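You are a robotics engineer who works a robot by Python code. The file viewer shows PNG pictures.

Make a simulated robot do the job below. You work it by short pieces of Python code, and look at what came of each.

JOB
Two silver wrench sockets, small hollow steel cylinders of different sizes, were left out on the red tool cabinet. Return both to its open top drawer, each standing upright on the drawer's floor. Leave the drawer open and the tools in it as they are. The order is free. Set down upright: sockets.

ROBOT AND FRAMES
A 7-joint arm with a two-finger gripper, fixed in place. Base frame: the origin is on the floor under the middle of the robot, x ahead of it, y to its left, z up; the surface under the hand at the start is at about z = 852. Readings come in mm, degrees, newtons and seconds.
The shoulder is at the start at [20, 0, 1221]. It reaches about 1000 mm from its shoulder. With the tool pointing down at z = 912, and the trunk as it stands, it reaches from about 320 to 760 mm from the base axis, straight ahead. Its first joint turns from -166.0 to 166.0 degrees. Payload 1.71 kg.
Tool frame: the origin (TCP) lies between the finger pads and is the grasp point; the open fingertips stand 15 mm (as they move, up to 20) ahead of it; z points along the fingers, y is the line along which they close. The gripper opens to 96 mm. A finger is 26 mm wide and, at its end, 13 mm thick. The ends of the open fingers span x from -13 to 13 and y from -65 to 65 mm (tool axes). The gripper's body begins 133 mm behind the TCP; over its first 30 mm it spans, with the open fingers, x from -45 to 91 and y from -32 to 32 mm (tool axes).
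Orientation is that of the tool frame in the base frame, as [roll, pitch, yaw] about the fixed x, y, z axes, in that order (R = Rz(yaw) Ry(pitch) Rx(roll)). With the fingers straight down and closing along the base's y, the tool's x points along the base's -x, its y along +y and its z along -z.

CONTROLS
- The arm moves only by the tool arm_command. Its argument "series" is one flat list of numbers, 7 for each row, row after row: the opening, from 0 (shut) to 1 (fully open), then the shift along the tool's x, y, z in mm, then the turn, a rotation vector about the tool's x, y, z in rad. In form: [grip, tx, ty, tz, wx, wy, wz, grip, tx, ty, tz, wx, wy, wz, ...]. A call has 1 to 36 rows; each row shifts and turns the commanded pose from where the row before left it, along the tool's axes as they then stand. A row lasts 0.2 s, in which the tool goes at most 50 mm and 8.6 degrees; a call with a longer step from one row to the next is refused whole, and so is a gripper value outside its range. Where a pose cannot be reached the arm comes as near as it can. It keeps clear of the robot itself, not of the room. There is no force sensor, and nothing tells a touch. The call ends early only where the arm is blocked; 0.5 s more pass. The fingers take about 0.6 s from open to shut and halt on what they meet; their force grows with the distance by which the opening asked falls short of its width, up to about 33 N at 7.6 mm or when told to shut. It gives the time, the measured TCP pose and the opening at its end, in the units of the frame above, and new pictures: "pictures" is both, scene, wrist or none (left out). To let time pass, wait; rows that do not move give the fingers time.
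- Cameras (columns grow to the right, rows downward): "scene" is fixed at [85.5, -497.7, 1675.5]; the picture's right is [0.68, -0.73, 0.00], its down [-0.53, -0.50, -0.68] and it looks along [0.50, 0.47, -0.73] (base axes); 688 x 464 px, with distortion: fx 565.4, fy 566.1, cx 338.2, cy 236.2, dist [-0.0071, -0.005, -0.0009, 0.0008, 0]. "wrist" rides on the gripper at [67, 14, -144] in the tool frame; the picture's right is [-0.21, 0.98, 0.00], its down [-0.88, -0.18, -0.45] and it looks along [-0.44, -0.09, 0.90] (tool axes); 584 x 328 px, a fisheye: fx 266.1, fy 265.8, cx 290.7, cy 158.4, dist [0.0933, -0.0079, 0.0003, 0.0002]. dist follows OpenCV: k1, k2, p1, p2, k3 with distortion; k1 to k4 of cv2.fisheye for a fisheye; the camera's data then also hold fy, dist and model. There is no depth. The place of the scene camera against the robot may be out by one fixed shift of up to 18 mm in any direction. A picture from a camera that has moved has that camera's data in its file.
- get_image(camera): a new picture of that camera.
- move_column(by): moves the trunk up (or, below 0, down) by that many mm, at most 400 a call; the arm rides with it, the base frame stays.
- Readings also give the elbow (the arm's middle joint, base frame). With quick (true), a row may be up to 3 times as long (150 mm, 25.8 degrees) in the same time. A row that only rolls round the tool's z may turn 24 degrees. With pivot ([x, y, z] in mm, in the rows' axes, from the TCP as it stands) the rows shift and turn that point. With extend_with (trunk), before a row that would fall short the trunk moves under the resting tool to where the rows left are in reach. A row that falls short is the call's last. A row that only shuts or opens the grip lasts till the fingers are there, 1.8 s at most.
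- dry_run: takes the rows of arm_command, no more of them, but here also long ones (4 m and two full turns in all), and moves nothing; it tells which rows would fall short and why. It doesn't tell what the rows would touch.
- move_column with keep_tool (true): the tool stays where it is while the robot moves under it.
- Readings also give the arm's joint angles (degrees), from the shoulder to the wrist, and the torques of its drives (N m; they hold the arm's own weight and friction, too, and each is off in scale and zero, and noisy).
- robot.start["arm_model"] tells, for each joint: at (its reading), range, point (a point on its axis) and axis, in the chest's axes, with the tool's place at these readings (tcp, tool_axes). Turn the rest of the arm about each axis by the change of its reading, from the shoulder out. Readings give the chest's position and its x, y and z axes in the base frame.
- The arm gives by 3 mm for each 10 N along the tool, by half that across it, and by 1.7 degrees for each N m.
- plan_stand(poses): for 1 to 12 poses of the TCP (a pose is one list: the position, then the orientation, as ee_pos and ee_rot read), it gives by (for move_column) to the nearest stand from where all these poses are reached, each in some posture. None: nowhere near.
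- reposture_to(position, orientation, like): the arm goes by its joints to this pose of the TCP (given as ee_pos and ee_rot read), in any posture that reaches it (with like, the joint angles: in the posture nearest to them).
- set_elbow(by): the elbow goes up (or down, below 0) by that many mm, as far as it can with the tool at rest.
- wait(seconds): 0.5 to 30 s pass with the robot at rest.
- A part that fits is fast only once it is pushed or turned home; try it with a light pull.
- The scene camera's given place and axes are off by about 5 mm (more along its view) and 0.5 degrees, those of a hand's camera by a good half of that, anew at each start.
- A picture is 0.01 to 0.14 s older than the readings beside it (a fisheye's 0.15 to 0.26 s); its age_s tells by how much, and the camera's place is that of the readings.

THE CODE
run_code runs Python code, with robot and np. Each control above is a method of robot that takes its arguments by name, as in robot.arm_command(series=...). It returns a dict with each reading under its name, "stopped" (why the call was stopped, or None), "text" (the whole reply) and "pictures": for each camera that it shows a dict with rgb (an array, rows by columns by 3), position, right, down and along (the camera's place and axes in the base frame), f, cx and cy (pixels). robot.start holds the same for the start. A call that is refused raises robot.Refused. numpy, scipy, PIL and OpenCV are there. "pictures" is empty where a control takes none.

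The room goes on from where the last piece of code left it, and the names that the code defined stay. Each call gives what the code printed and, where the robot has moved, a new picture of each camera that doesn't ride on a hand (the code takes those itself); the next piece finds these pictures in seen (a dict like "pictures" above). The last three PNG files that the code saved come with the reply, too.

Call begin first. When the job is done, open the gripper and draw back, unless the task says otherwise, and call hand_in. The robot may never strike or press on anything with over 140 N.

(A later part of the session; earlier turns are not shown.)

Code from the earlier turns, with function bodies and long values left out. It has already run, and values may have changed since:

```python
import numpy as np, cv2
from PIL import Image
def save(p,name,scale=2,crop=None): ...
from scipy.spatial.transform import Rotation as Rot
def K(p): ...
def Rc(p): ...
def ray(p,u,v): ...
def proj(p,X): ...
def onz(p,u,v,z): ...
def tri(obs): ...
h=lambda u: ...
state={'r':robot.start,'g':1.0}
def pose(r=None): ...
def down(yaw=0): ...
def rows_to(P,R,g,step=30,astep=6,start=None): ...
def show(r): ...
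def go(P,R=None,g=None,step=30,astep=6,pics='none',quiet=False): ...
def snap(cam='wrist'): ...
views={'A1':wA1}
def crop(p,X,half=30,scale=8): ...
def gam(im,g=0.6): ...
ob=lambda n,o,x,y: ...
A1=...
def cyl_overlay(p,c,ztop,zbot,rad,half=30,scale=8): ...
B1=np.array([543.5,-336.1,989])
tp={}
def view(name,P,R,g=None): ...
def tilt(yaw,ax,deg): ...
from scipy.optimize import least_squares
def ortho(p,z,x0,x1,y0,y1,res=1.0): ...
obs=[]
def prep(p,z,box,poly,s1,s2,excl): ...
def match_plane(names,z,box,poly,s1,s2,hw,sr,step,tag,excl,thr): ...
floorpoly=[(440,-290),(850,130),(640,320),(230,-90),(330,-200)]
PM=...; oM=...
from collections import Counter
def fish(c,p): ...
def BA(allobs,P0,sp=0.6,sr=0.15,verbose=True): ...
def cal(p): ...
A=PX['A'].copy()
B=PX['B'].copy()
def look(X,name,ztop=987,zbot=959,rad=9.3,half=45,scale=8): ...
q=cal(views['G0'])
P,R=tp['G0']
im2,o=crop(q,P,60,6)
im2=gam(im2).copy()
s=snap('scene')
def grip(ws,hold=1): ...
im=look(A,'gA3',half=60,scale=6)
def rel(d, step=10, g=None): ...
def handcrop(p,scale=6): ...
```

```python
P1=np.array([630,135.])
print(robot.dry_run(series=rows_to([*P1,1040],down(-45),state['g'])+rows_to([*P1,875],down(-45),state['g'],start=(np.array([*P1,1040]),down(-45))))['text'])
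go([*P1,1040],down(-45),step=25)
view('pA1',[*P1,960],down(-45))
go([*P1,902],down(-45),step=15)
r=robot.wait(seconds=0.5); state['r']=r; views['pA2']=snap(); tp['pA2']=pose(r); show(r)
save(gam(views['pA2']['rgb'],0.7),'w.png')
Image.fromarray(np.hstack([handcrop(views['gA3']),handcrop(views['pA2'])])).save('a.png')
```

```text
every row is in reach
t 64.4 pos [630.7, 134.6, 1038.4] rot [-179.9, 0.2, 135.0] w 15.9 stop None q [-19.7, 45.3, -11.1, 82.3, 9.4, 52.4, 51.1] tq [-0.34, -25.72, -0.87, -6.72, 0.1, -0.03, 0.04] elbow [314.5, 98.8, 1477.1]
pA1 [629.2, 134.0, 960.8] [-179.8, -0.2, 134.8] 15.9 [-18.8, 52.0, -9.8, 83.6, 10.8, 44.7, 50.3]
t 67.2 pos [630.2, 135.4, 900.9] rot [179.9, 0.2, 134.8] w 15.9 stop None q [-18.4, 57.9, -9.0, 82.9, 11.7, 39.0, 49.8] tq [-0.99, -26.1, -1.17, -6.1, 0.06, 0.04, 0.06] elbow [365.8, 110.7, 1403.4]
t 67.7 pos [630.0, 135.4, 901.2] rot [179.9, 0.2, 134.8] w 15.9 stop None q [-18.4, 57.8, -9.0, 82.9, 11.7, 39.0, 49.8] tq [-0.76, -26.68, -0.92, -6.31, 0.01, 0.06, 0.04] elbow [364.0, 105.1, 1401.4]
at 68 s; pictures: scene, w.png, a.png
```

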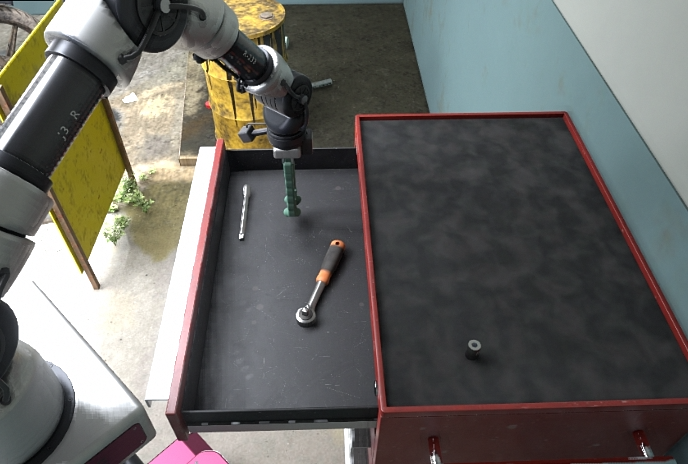

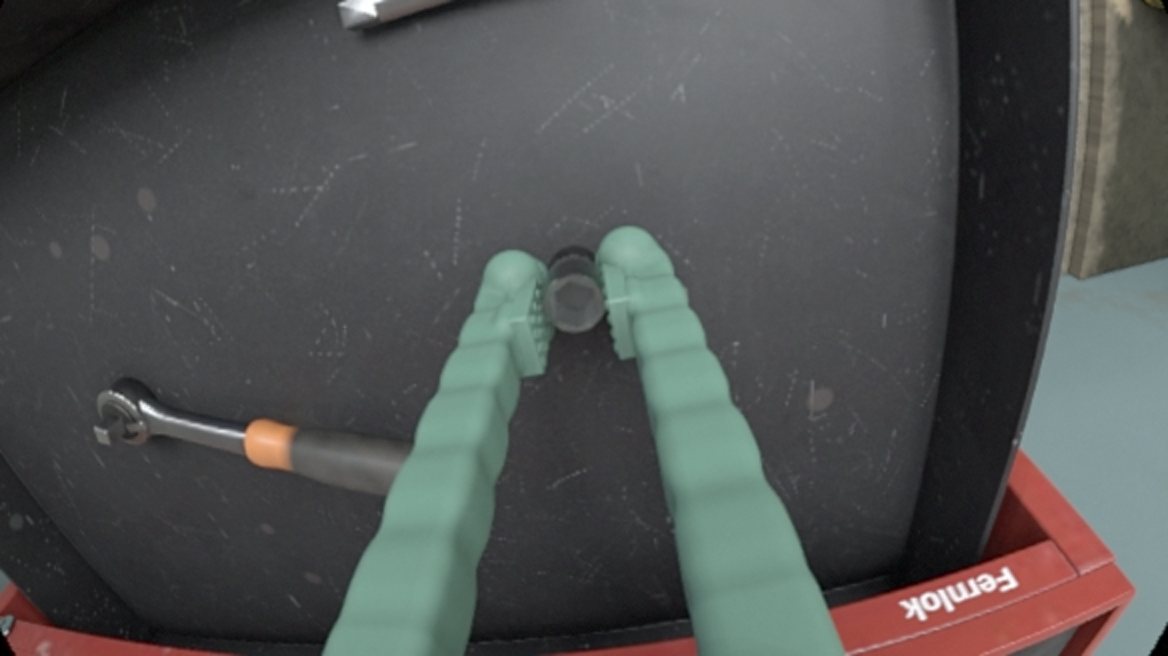

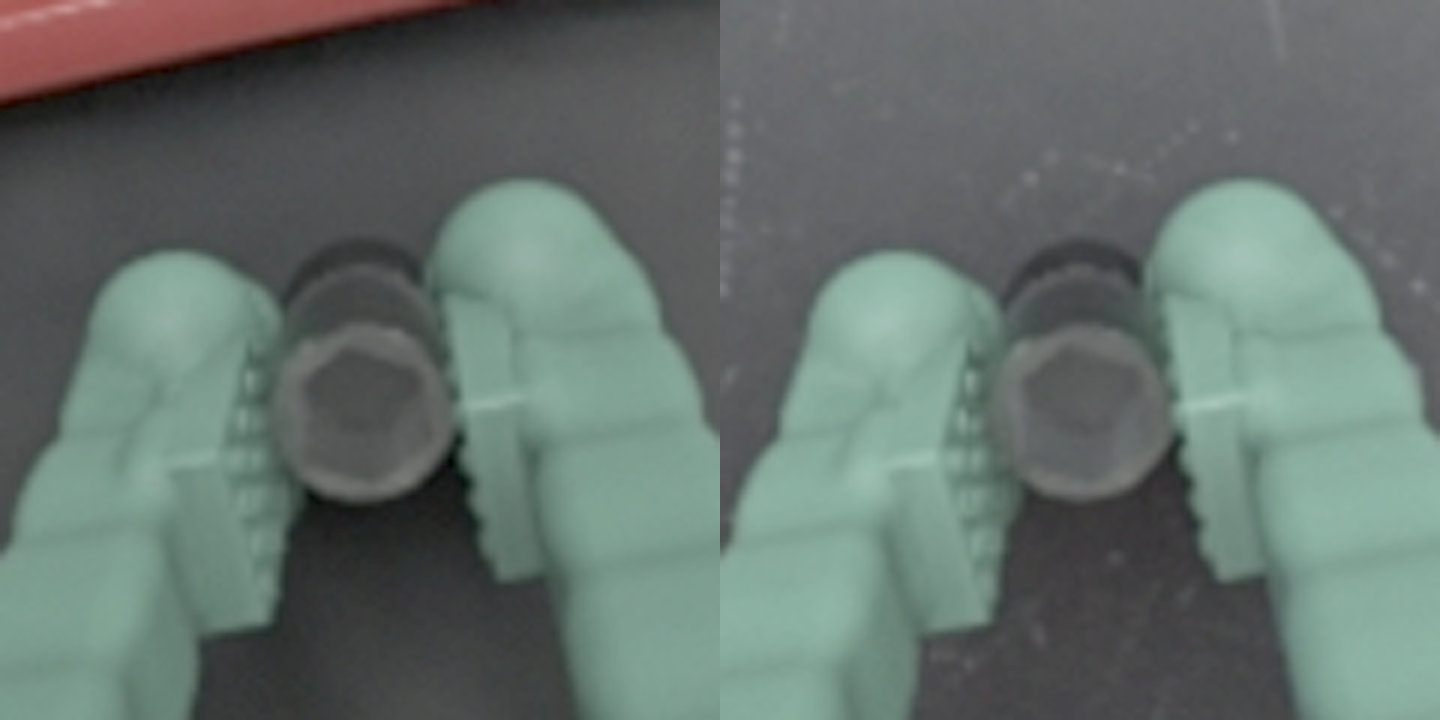

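```python
rel([0,0,-18],6)
r=robot.wait(seconds=0.5); state['r']=r; views['pA3']=snap(); tp['pA3']=pose(r); show(r)
def refit(extra):
    global views
    raw=views; views={n:cal(p) for n,p in raw.items()}
    try:
        ex=[np.array(x,float) for x in [(470,-62,870),(510,-42,870),(550,-25,870),(590,-8,870),(625,10,870),(520,175,860),(550,205,860),(580,235,860),(620,280,860),(630,135,880)]]
        o,P=match_plane(['D0','D1','D2','D3','G20','G0','A1','A3','C1','C4','w0']+extra,851,(200,860,-310,340),floorpoly,0.9,4,16,6,26,'F',ex,0.6)
    finally: views=raw
    P={k:v+[0,0,5] for k,v in P.items()}
    print(Counter(x[0] for x in o))
    h2,PX2,VX2=BA(obs+o+oM,{'A':A1,'B':B1,**P,**PM},0.6,0.1)
    zf=np.mean([PX2[k][2] for k in P])
    for n in extra:
        if n in VX2:
            q=cal(views[n]); R,C=VX2[n]; P_,R_=tp[n]
            T=C+R@(Rc(q).T@(P_-q['position'])); print(n,'read',P_,'fit',T,'above floor',round(T[2]-zf,1))
    return h2
refit(['pA1','pA2','pA3'])
```

```text
t 68.6 pos [630.3, 134.9, 883.3] rot [179.9, 0.2, 134.8] w 15.9 stop None q [-18.2, 59.7, -8.8, 82.3, 11.9, 37.7, 49.7] tq [0.17, -26.77, -1.13, -5.24, 0.14, -0.04, -0.04] elbow [370.3, 107.2, 1390.3]
t 69.1 pos [630.0, 135.0, 883.5] rot [179.9, 0.2, 134.8] w 15.9 stop None q [-18.2, 59.7, -8.7, 82.4, 11.9, 37.6, 49.7] tq [-1.01, -26.44, -1.66, -5.78, 0.08, 0.11, 0.09] elbow [370.3, 107.2, 1390.3]
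Counter({'pA1': 76, 'D3': 71, 'D2': 61, 'G20': 56, 'pA2': 55, 'G0': 52, 'pA3': 48, 'D1': 47, 'w0': 38, 'D0': 30, 'A3': 13, 'C1': 8, 'C4': 7, 'A1': 4})
he [2.74, -0.01, 3.62, -0.2, -0.16, 0.16] +- [0.28, 0.48, 0.77, 0.03, 0.04, 0.05]
floor 851.0549888149111 mat 958.9010664686043 [0.9 0.9] med err 0.10344446240939184 dv rms [0.54, 0.52, 0.54, 0.04, 0.05, 0.05]
A [645.8 -98.3 986.9] [0.3 0.3 0.9] err 0.24783455320024989
B [ 546.2 -334.8  986.8] [0.3 0.3 0.9] err 0.2039288199806201
pA1 read [629.2 134.  960.8] fit [629.3 135.2 961.1] above floor 110.1
pA2 read [630.  135.4 901.2] fit [629.9 136.  902.1] above floor 51.0
pA3 read [630.  135.  883.5] fit [629.4 134.9 884.2] above floor 33.2
at 69 s; pictures: scene
```

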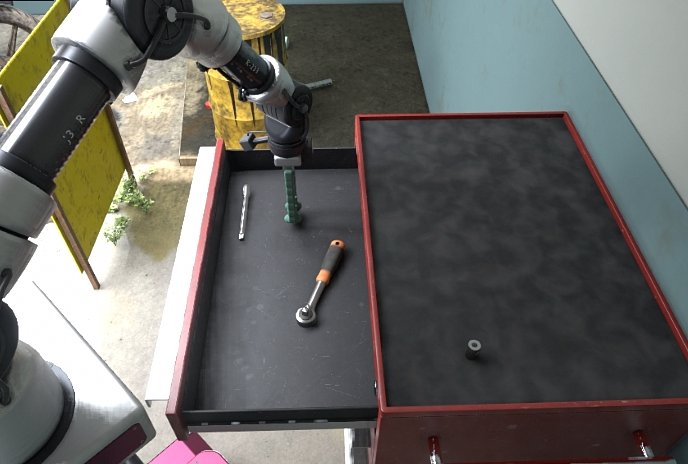

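```python
def hp8(p):
    g=np.log(p['rgb'].astype(np.float32).mean(2)+8); x=cv2.GaussianBlur(g,(0,0),0.9)-cv2.GaussianBlur(g,(0,0),4); return np.clip(128+x*700,0,255).astype(np.uint8)
def track(pref,Pref,pnew,z=851):
    q=cal(pref); f=pref['rgb'].astype(float)
    bad=((f[...,1]>f[...,0]*1.2+4)|(f[...,0]>f[...,1]*1.25+4)).astype(np.uint8); bad[110:175,260:315]=1
    m=(cv2.dilate(cv2.morphologyEx(bad,cv2.MORPH_OPEN,np.ones((3,3))),np.ones((25,25)))==0).astype(np.uint8)
    a,b=hp8(pref),hp8(pnew)
    c=cv2.goodFeaturesToTrack(a,400,0.01,8,mask=m,blockSize=7)
    X=np.array([onz(q,u,v,z) for u,v in c[:,0]])
    poly=np.float32(floorpoly); ok=np.array([cv2.pointPolygonTest(poly,(float(x[0]),float(x[1])),True)>5 for x in X])
    for e in [(470,-62),(510,-42),(550,-25),(590,-8),(625,10),(650,10),(520,175),(550,205),(580,235),(620,280)]: ok&=np.linalg.norm(X[:,:2]-e,axis=1)>45
    c=c[ok];X=X[ok]
    n,st,_=cv2.calcOpticalFlowPyrLK(a,b,c,None,winSize=(15,15),maxLevel=2); ok=st[:,0]==1; X=X[ok]; n=n[ok,0]
    R0=Rc(q)
    def f(x):
        Rr=Rot.from_rotvec(x[3:]); C=Pref+x[:3]+Rr.apply(q['position']-Pref)
        return (fish((X-C)@(Rr.as_matrix()@R0),q)-n).ravel()
    s=least_squares(f,np.zeros(6),loss='cauchy',f_scale=0.3,x_scale=[1,1,1,.005,.005,.005])
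    return np.round(s.x[:3],2).tolist(),np.round(np.degrees(s.x[3:]),2).tolist(),len(X),round(float(np.median(np.abs(s.fun))),2)
def sock_shift(pa,pb):
    a=pa['rgb'].astype(np.float32).mean(2);b=pb['rgb'].astype(np.float32).mean(2)
    T=a[137:166,275:300]; c=cv2.matchTemplate(b[131:172,269:306],T,cv2.TM_CCOEFF_NORMED); _,mx,_,(i,j)=cv2.minMaxLoc(c)
    if min(i,j)==0 or max(i,j)==12: return None
    di=0.5*(c[j,i-1]-c[j,i+1])/(c[j,i-1]-2*c[j,i]+c[j,i+1]); dj=0.5*(c[j-1,i]-c[j+1,i])/(c[j-1,i]-2*c[j,i]+c[j+1,i])
    return round(float(i+di-6),2),round(float(j+dj-6),2),round(mx,2)
tot=0
for d in (4,2,1.5):
    rel([0,0,-d],2); tot+=d; robot.wait(seconds=0.5); p=snap()
    print('cmd',-tot,track(views['pA3'],tp['pA3'][0],p),sock_shift(views['pA3'],p))
Image.fromarray(np.hstack([handcrop(views['pA3']),handcrop(p)])).save('a.png')
```

```text
t 69.8 pos [630.7, 136.0, 879.7] rot [179.9, 0.2, 134.8] w 15.9 stop None q [-18.2, 60.2, -8.7, 82.1, 11.9, 37.5, 49.7] tq [-0.47, -27.14, -1.46, -6.0, 0.04, -0.1, 0.07] elbow [373.0, 109.1, 1384.7]
cmd -4 ([0.42, 0.3, -3.64], [0.03, 0.01, -0.0], 171, 0.07) (-0.02, -0.01, 0.99)
t 71.0 pos [629.4, 133.9, 877.7] rot [179.9, 0.2, 134.8] w 15.9 stop None q [-18.1, 60.3, -8.6, 82.2, 11.9, 37.2, 49.6] tq [-0.54, -27.05, -1.51, -5.74, 0.05, 0.05, 0.04] elbow [372.2, 111.4, 1385.6]
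cmd -6 ([0.16, -0.15, -6.02], [0.01, 0.01, -0.0], 170, 0.07) (-0.04, -0.02, 0.99)
t 71.8 pos [629.9, 135.4, 878.0] rot [179.9, 0.2, 134.8] w 15.9 stop None q [-18.1, 60.5, -8.6, 82.0, 12.0, 37.2, 49.6] tq [-0.82, -27.72, -1.16, -5.66, 0.15, -0.03, -0.05] elbow [373.4, 108.7, 1386.1]
cmd -7.5 ([0.28, -0.0, -7.1], [0.01, 0.0, 0.01], 170, 0.07) (-0.04, -0.01, 0.99)
at 72 s; pictures: scene, a.png
```

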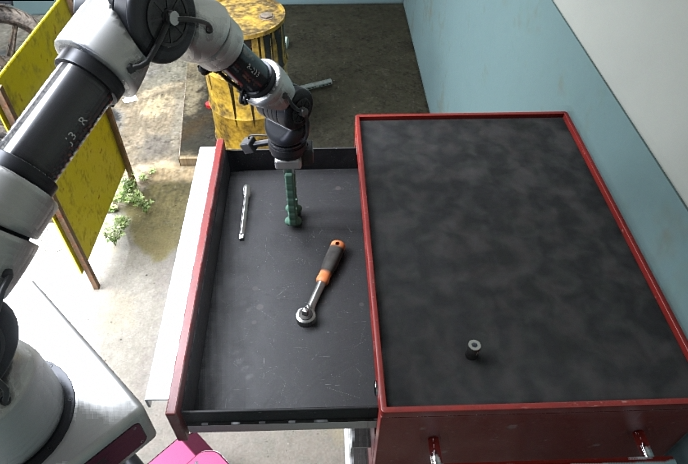

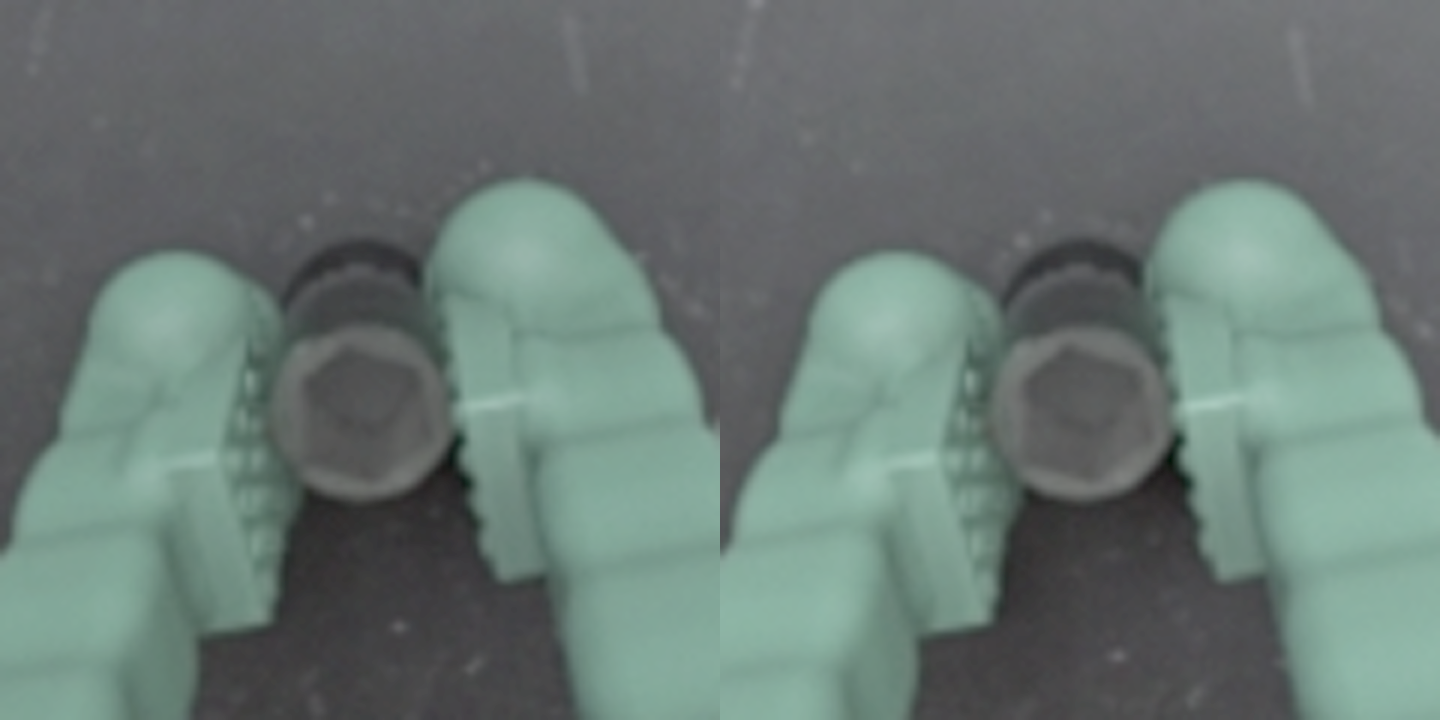

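```python
for d in (1.0,):
    rel([0,0,-d],2); tot+=d; robot.wait(seconds=0.5); p=snap()
    print('cmd',-tot,track(views['pA3'],tp['pA3'][0],p),sock_shift(views['pA3'],p))
```

```text
t 72.7 pos [630.1, 135.6, 877.5] rot [179.9, 0.2, 134.8] w 15.9 stop None q [-18.1, 60.6, -8.6, 81.9, 12.0, 37.2, 49.6] tq [-0.11, -26.34, -1.09, -5.6, 0.13, 0.07, -0.04] elbow [372.5, 110.1, 1385.7]
cmd -8.5 ([0.55, 0.08, -7.75], [0.05, 0.02, 0.0], 170, 0.08) (-0.01, 0.11, 0.99)
at 73 s; pictures: scene
```

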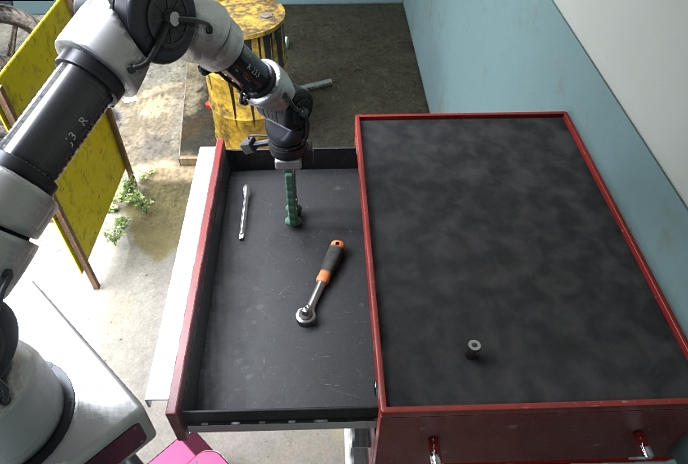

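```python
for d in (0.7,):
    rel([0,0,-d],2); tot+=d; robot.wait(seconds=0.5); p=snap()
    print('cmd',-tot,track(views['pA3'],tp['pA3'][0],p),sock_shift(views['pA3'],p))
```

```text
t 73.5 pos [630.0, 135.5, 877.5] rot [179.8, 0.2, 134.8] w 15.9 stop None q [-18.1, 60.6, -8.6, 82.0, 12.0, 37.1, 49.6] tq [0.48, -25.47, -2.0, -4.98, 0.04, 0.25, 0.04] elbow [372.5, 110.1, 1385.7]
cmd -9.2 ([0.19, -0.4, -8.15], [0.04, 0.04, 0.0], 170, 0.07) (0.08, 0.68, 0.95)
at 74 s; pictures: scene
```

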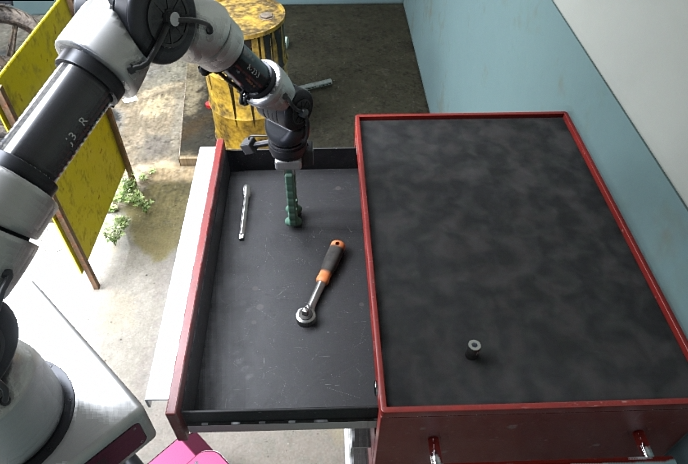

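```python
grip([14,18,22,26,32,40,48],2)
im1=look(np.array([*P1,0]),'rA1',879,851,half=60,scale=6)
Image.fromarray(im1).save('a.png')
```

```text
t 77.4 pos [629.3, 135.7, 875.4] rot [180.0, -0.2, 134.9] w 48.0 stop None q [-17.9, 60.9, -8.4, 81.6, 12.0, 37.6, 49.4] tq [-0.83, -26.79, -1.79, -5.58, 0.08, 0.05, 0.01] elbow [373.0, 102.8, 1383.5]
rA1 origin (225, 85) tcp [629.3 135.7 875.3] [180.0, -0.2, 134.9] w 48.0
at 78 s; pictures: scene, a.png
```

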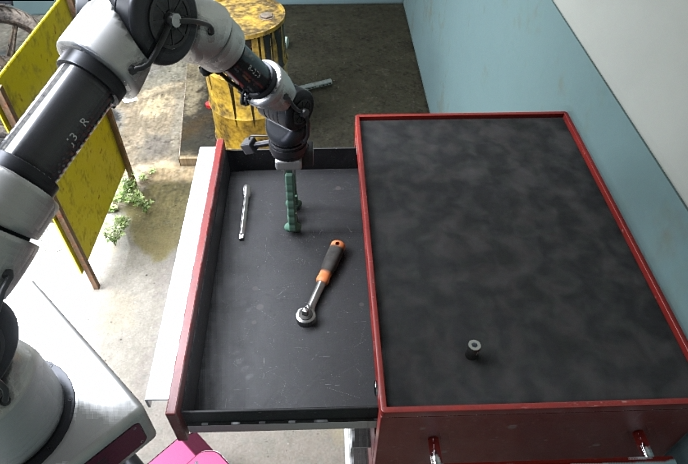

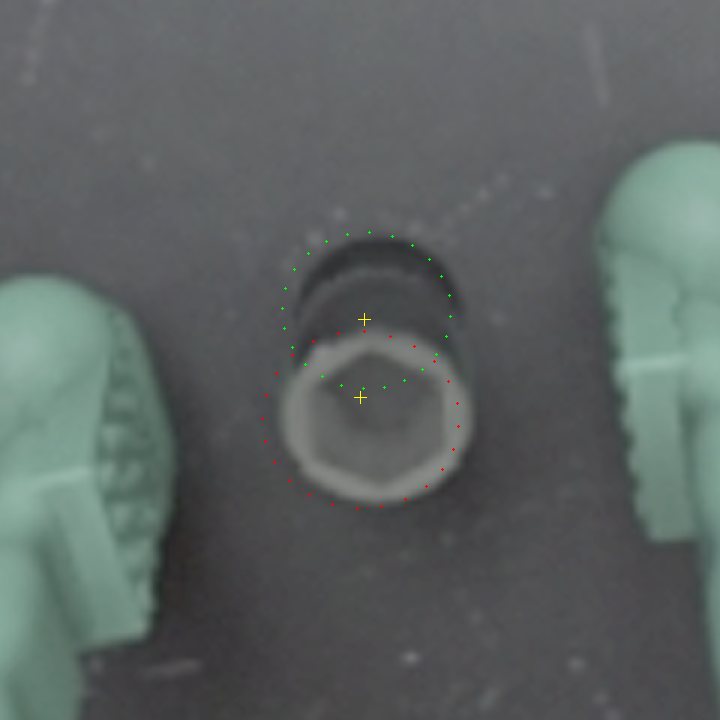

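```python
rel([0,0,40],10); rel([0,0,145],30)
go([B[0],B[1],1060],down(-45),50/96)
Image.fromarray(look(B,'gB0',rad=9.5)).save('a.png'); save(views['gB0'],'w.png')
```

```text
t 79.3 pos [630.0, 133.6, 915.1] rot [180.0, -0.2, 134.9] w 48.0 stop None q [-18.3, 56.6, -9.1, 82.8, 11.6, 40.7, 49.7] tq [-0.18, -26.24, -1.41, -5.77, -0.04, 0.26, -0.03] elbow [362.7, 106.6, 1410.9]
t 80.8 pos [630.4, 134.5, 1059.8] rot [179.9, -0.2, 134.9] w 48.0 stop None q [-19.7, 43.7, -11.2, 81.4, 9.4, 55.0, 51.3] tq [-0.5, -24.43, -1.14, -7.71, -0.01, 0.07, 0.09] elbow [308.3, 94.7, 1486.7]
t 84.5 pos [548.0, -334.1, 1060.2] rot [179.9, 0.1, 135.0] w 49.9 stop None q [27.1, 44.1, -10.6, 80.8, 9.8, 55.1, 4.8] tq [-1.43, -25.13, -1.67, -7.1, -0.07, 0.04, 0.01] elbow [291.0, -146.8, 1484.3]
gB0 origin (240, 65) tcp [ 548.3 -333.6 1060.1] [180.0, 0.2, 135.0] w 49.9
at 85 s; pictures: scene, a.png, w.png
```

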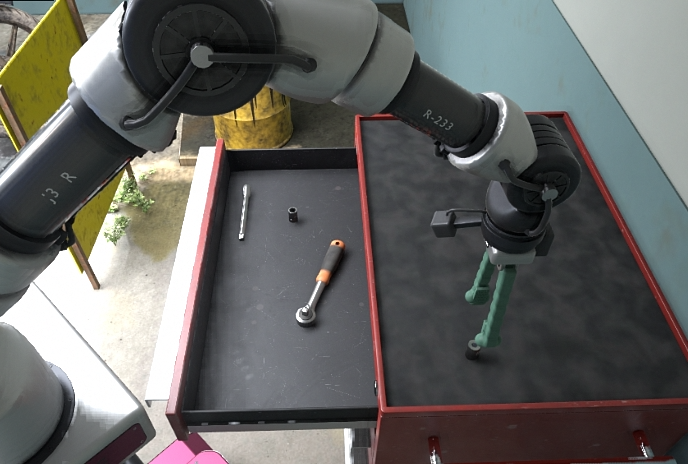

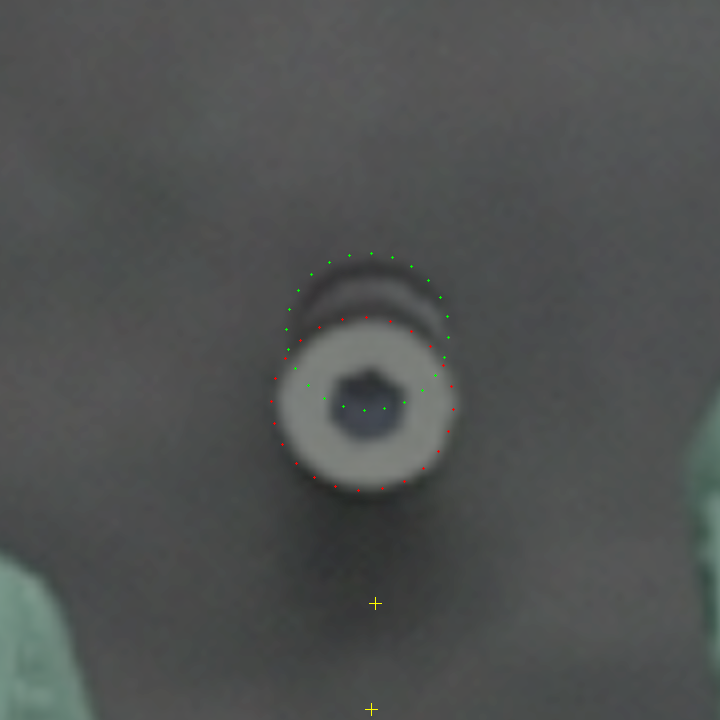

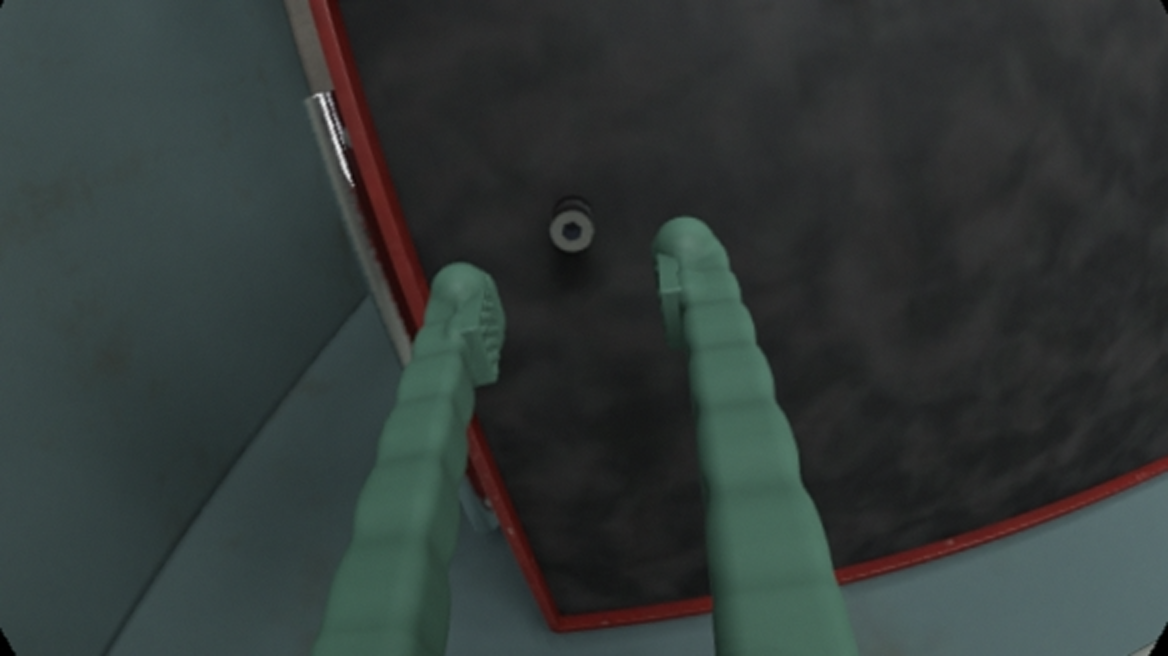

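```python
go([B[0],B[1],1018],down(-45),step=15)
Image.fromarray(look(B,'gB1',rad=9.5,half=60,scale=6)).save('a.png')
```

```text
t 86.1 pos [545.7, -335.1, 1017.7] rot [-180.0, 0.2, 135.0] w 49.9 stop None q [27.5, 47.2, -10.1, 82.6, 10.2, 50.2, 4.2] tq [-0.17, -25.85, -1.33, -6.8, 0.12, -0.05, 0.02] elbow [304.5, -154.1, 1466.2]
gB1 origin (229, 65) tcp [ 545.9 -335.  1018. ] [-180.0, 0.2, 135.0] w 49.9
at 87 s; pictures: scene, a.png
```

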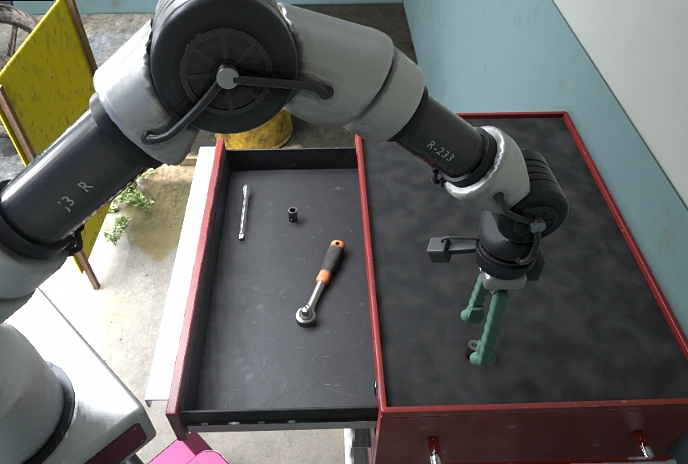

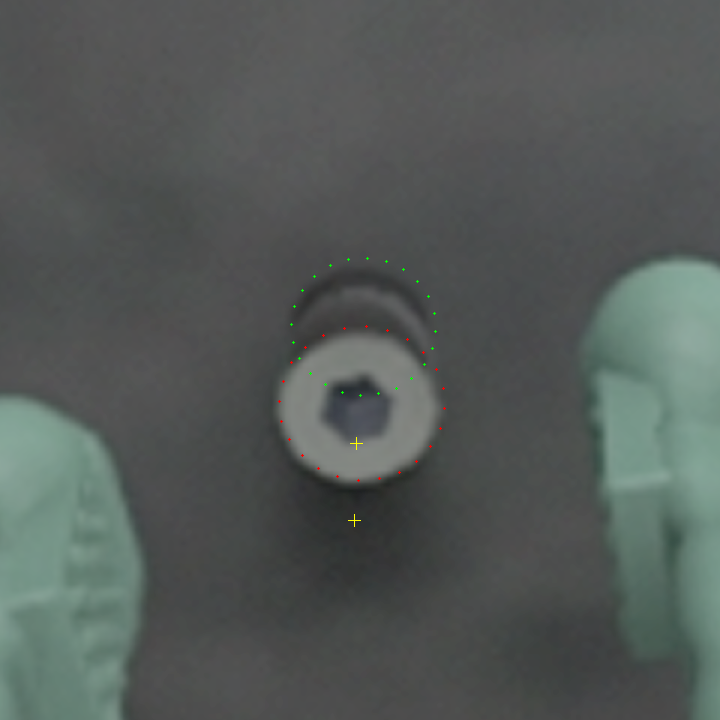

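```python
rel([0.5,0,-33],8)
Image.fromarray(look(B,'gB2',rad=9.5,half=60,scale=6)).save('a.png')
```

```text
t 87.9 pos [547.4, -333.6, 985.0] rot [-180.0, 0.1, 135.0] w 49.9 stop None q [27.7, 50.0, -9.5, 83.0, 10.7, 46.9, 4.0] tq [-0.4, -26.77, -1.26, -6.44, 0.03, -0.09, 0.07] elbow [311.6, -160.6, 1450.5]
gB2 origin (226, 84) tcp [ 547.2 -333.6  985.4] [-180.0, 0.2, 135.0] w 49.9
at 88 s; pictures: scene, a.png
```

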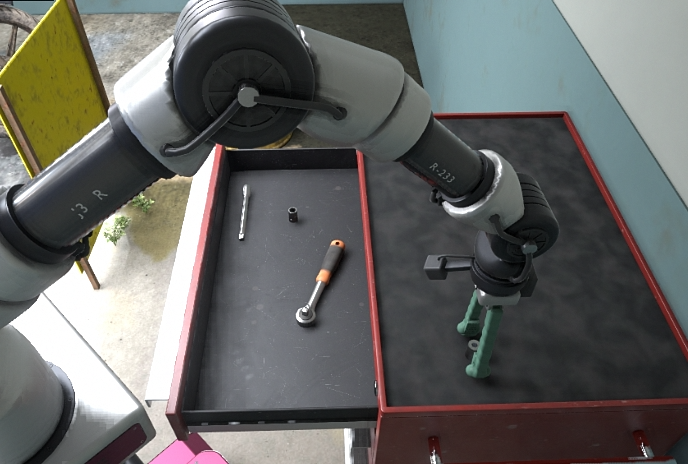

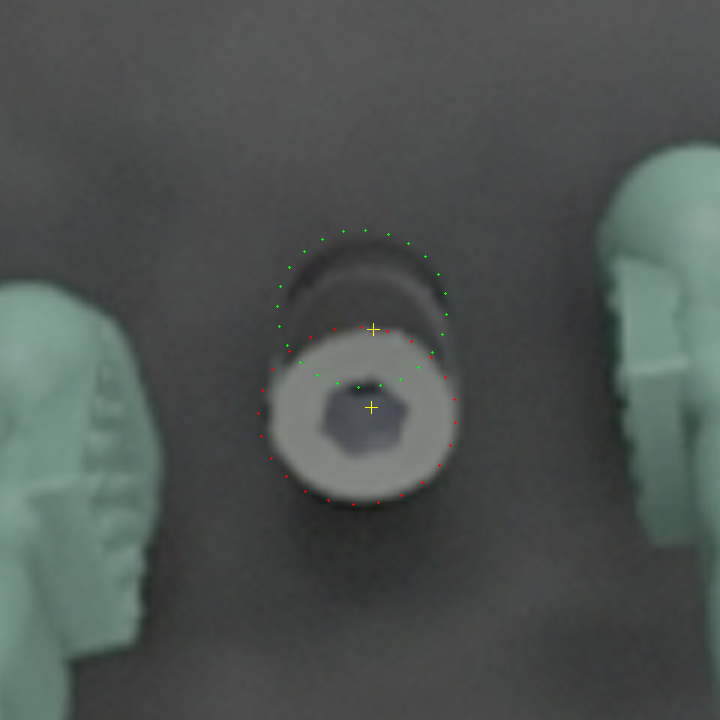

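```python
grip([42,34,28,24,20,16,10,10])
look(B,'gB3',half=60,scale=6)
assert 13<state['r']['grip_width']<20
rel([0,0,10],5); rel([0,0,45],15)
robot.wait(seconds=0.5); views['gB4']=snap()
print(sock_shift(views['gB3'],views['gB4']))
Image.fromarray(np.hstack([handcrop(views['gB3']),handcrop(views['gB4'])])).save('a.png')
```

```text
t 91.3 pos [545.2, -334.7, 984.7] rot [-179.8, -0.4, 135.1] w 15.2 stop None q [27.7, 50.2, -9.6, 82.7, 10.6, 47.5, 4.0] tq [-0.03, -26.5, -1.34, -6.48, 0.02, 0.0, -0.05] elbow [312.2, -162.1, 1448.3]
gB3 origin (227, 85) tcp [ 545.6 -334.6  984.8] [-179.8, -0.4, 135.1] w 15.2
t 92.6 pos [546.0, -334.4, 995.6] rot [-179.8, -0.4, 135.1] w 15.2 stop None q [27.6, 49.3, -9.8, 82.5, 10.4, 48.6, 4.1] tq [0.3, -26.11, -0.75, -6.88, 0.07, 0.03, -0.04] elbow [309.4, -159.3, 1456.3]
t 93.6 pos [545.7, -334.9, 1041.8] rot [-179.8, -0.4, 135.1] w 15.2 stop None q [27.2, 45.6, -10.4, 81.3, 9.8, 53.5, 4.6] tq [-0.41, -24.82, -1.42, -8.31, 0.01, 0.16, 0.06] elbow [296.4, -147.9, 1478.7]
(-0.4, 0.08, 0.73)
at 94 s; pictures: scene, a.png
```

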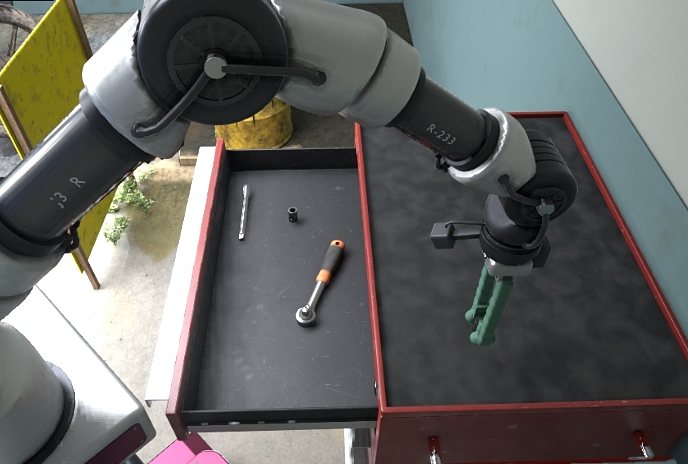

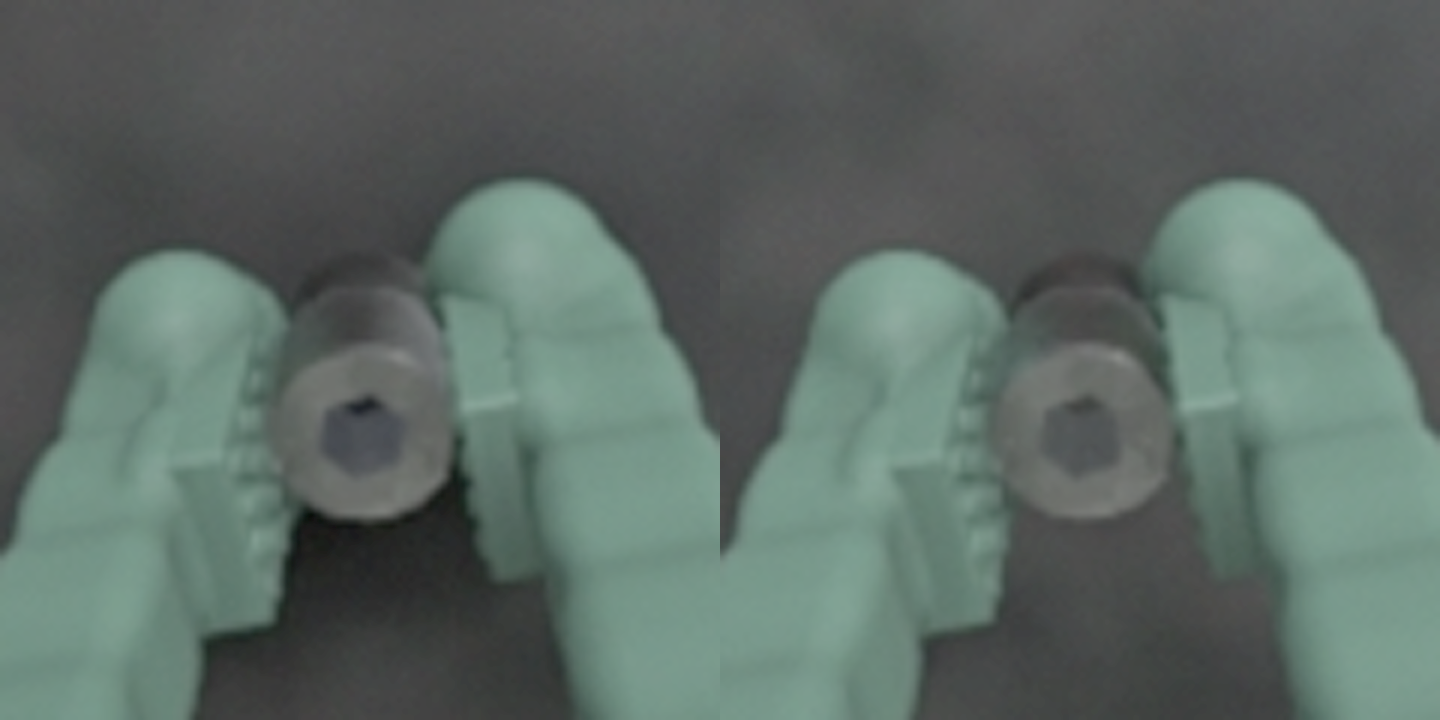

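```python
P2=np.array([510,65.])
print(robot.dry_run(series=rows_to([*P2,1040],down(-45),state['g'])+rows_to([*P2,875],down(-45),state['g'],start=(np.array([*P2,1040]),down(-45))))['text'])
go([*P2,1040],down(-45),step=25)
view('pB1',[*P2,960],down(-45))
go([*P2,902],down(-45),step=15)
r=robot.wait(seconds=0.5); state['r']=r; views['pB2']=snap(); tp['pB2']=pose(r); show(r)
rel([0,0,-17],6)
r=robot.wait(seconds=0.5); state['r']=r; views['pB3']=snap(); tp['pB3']=pose(r); show(r)
refit(['pA1','pA2','pA3','pB1','pB2','pB3'])
save(gam(views['pB3']['rgb'],0.7),'w.png')
Image.fromarray(np.hstack([handcrop(views['gB3']),handcrop(views['pB3'])])).save('a.png')
```

```text
every row is in reach
t 98.0 pos [512.1, 67.4, 1036.6] rot [179.8, 0.1, 135.2] w 15.2 stop None q [-16.9, 30.9, -11.5, 112.2, 9.7, 36.7, 44.3] tq [-0.3, -19.94, -0.81, -6.06, 0.19, 0.03, -0.02] elbow [251.4, 61.8, 1549.1]
pB1 [508.3, 62.9, 962.2] [179.8, 0.1, 134.9] 15.2 [-14.3, 39.3, -8.7, 113.9, 12.3, 26.5, 41.6]
t 101.0 pos [510.2, 64.1, 902.2] rot [-179.7, -0.1, 135.1] w 15.2 stop None q [-13.3, 47.0, -7.0, 112.3, 13.6, 20.8, 40.7] tq [-0.46, -22.11, -1.05, -3.49, 0.01, 0.06, 0.09] elbow [332.9, 68.0, 1465.0]
t 101.5 pos [510.2, 64.2, 902.0] rot [-179.7, 0.0, 135.0] w 15.2 stop None q [-13.4, 47.0, -7.1, 112.3, 13.6, 20.9, 40.8] tq [-1.21, -22.28, -0.94, -3.88, 0.06, 0.22, 0.13] elbow [332.9, 68.0, 1465.0]
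t 102.5 pos [509.9, 63.4, 885.6] rot [-179.7, 0.0, 135.0] w 15.2 stop None q [-12.9, 49.2, -6.5, 111.7, 13.9, 19.2, 40.6] tq [-0.55, -22.36, -0.27, -4.19, 0.1, 0.01, -0.03] elbow [342.0, 68.5, 1458.4]
t 103.0 pos [510.2, 63.4, 885.4] rot [-179.7, 0.0, 135.0] w 15.2 stop None q [-12.9, 49.2, -6.5, 111.7, 13.9, 19.2, 40.6] tq [-1.28, -23.0, -0.31, -3.66, 0.06, 0.05, 0.08] elbow [339.3, 68.6, 1454.8]
Counter({'pB1': 85, 'pA1': 78, 'pB3': 77, 'pB2': 76, 'D3': 72, 'D2': 67, 'pA2': 57, 'G20': 56, 'G0': 53, 'pA3': 48, 'D1': 47, 'w0': 38, 'D0': 33, 'A3': 14, 'C4': 9, 'C1': 7, 'A1': 5})
he [2.77, 0.02, 3.64, -0.19, -0.15, 0.15] +- [0.27, 0.47, 0.76, 0.03, 0.03, 0.05]
floor 851.2075314831723 mat 958.8800218307695 [0.9 0.9] med err 0.10545932092054151 dv rms [0.54, 0.51, 0.55, 0.04, 0.05, 0.06]
A [645.7 -98.2 986.9] [0.3 0.3 0.9] err 0.2537439890464775
B [ 546.2 -334.7  986.9] [0.3 0.3 0.9] err 0.2055607661340459
pA1 read [629.2 134.  960.8] fit [629.2 135.3 961.2] above floor 110.0
pA2 read [630.  135.4 901.2] fit [629.8 136.1 902.2] above floor 51.0
pA3 read [630.  135.  883.5] fit [629.3 134.9 884.3] above floor 33.1
pB1 read [508.3  62.9 962.2] fit [508.   63.2 961.5] above floor 110.3
pB2 read [510.2  64.2 902. ] fit [510.5  64.5 902.1] above floor 50.9
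pB3 read [510.2  63.4 885.4] fit [510.9  63.  885. ] above floor 33.8
at 103 s; pictures: scene, w.png, a.png
```

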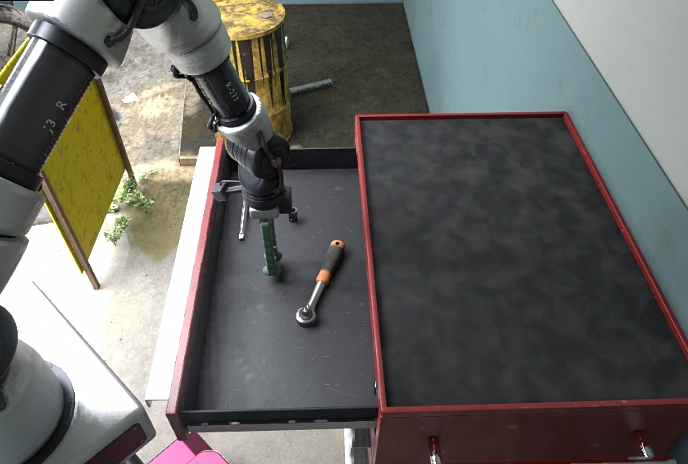

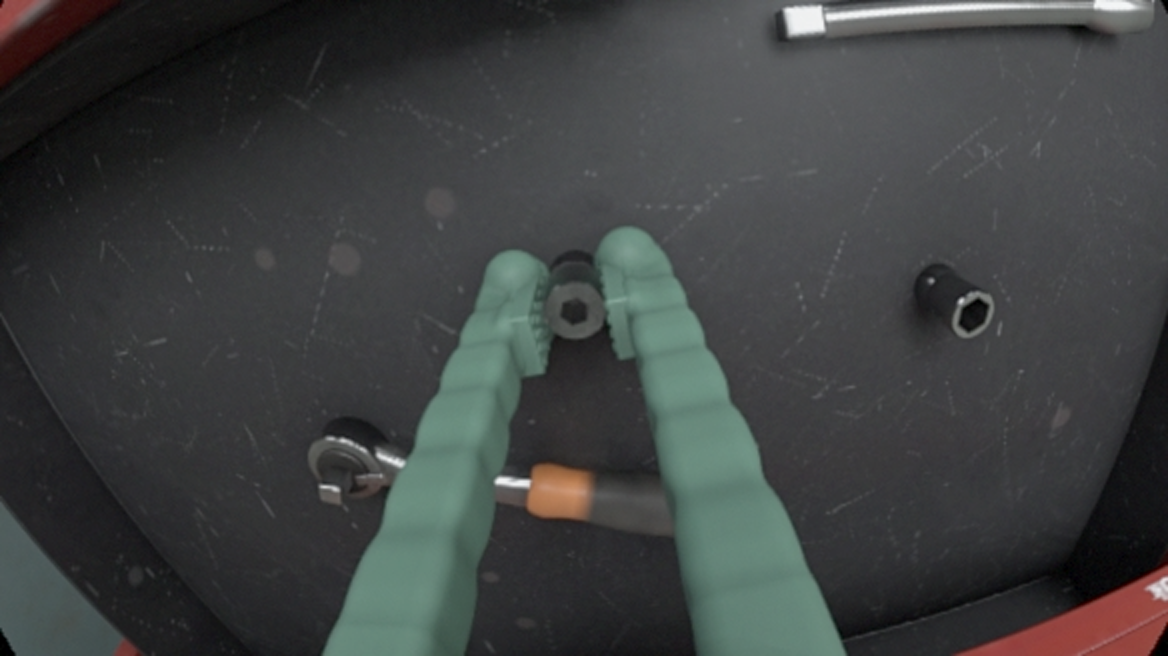

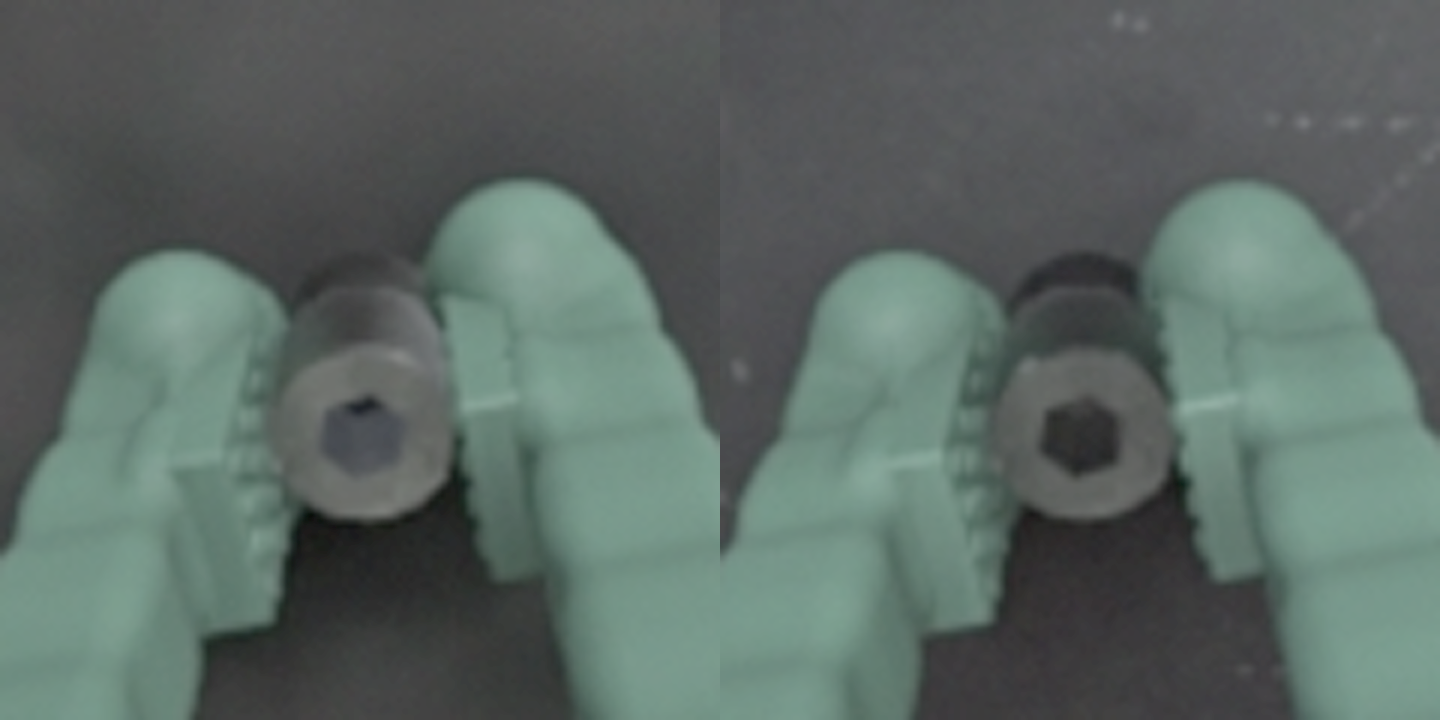

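```python
tot=0
for d in (4,2.5,1.2,0.8,0.7):
    rel([0,0,-d],2); tot+=d; robot.wait(seconds=0.5); p=snap()
    tr=track(views['pB3'],tp['pB3'][0],p); ss=sock_shift(views['pB3'],p)
    print('cmd',-tot,tr,ss)
    if ss is None or np.hypot(ss[0],ss[1])>0.25: break
Image.fromarray(np.hstack([handcrop(views['pB3']),handcrop(p)])).save('a.png')
```

```text
t 103.6 pos [511.0, 63.9, 879.7] rot [-179.6, -0.1, 135.0] w 15.2 stop None q [-12.7, 49.8, -6.4, 111.4, 13.9, 18.9, 40.4] tq [-0.53, -22.64, -0.07, -3.49, 0.12, 0.06, 0.03] elbow [344.7, 70.0, 1450.5]
cmd -4 ([0.44, -0.59, -4.41], [0.0, 0.03, 0.0], 197, 0.08) (-0.02, -0.02, 1.0)
t 104.7 pos [510.1, 65.1, 878.3] rot [-179.6, 0.0, 135.0] w 15.2 stop None q [-12.8, 50.0, -6.3, 111.5, 14.0, 18.6, 40.5] tq [-0.39, -22.92, -0.68, -4.26, 0.16, 0.02, 0.05] elbow [348.8, 71.6, 1451.1]
cmd -6.5 ([-0.25, 0.23, -6.26], [-0.0, 0.02, 0.02], 197, 0.08) (-0.02, -0.01, 1.0)
t 105.8 pos [509.4, 64.7, 877.5] rot [-179.6, 0.0, 135.0] w 15.2 stop None q [-12.7, 50.2, -6.2, 111.5, 14.0, 18.5, 40.4] tq [-1.19, -22.47, -0.49, -3.49, 0.06, 0.11, 0.12] elbow [344.9, 70.8, 1449.7]
cmd -7.7 ([-0.53, -0.14, -7.47], [0.01, 0.03, 0.02], 197, 0.08) (-0.03, -0.01, 1.0)
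t 106.7 pos [510.4, 64.6, 875.4] rot [-179.6, 0.0, 135.0] w 15.2 stop None q [-12.7, 50.3, -6.2, 111.5, 14.0, 18.4, 40.4] tq [-0.54, -23.43, -0.52, -3.72, 0.1, 0.01, 0.01] elbow [348.7, 70.3, 1446.7]
cmd -8.5 ([-0.53, -0.05, -8.32], [0.01, 0.02, 0.01], 197, 0.09) (-0.04, -0.0, 1.0)
t 107.6 pos [509.7, 64.5, 875.7] rot [-179.6, 0.0, 135.0] w 15.2 stop None q [-12.7, 50.4, -6.2, 111.4, 14.0, 18.3, 40.4] tq [-0.46, -22.64, -0.56, -3.38, 0.11, 0.05, -0.01] elbow [348.2, 69.4, 1447.9]
cmd -9.2 ([-0.52, 0.01, -9.17], [0.0, 0.0, 0.01], 196, 0.09) (-0.01, 0.0, 1.0)
at 108 s; pictures: scene, a.png
```

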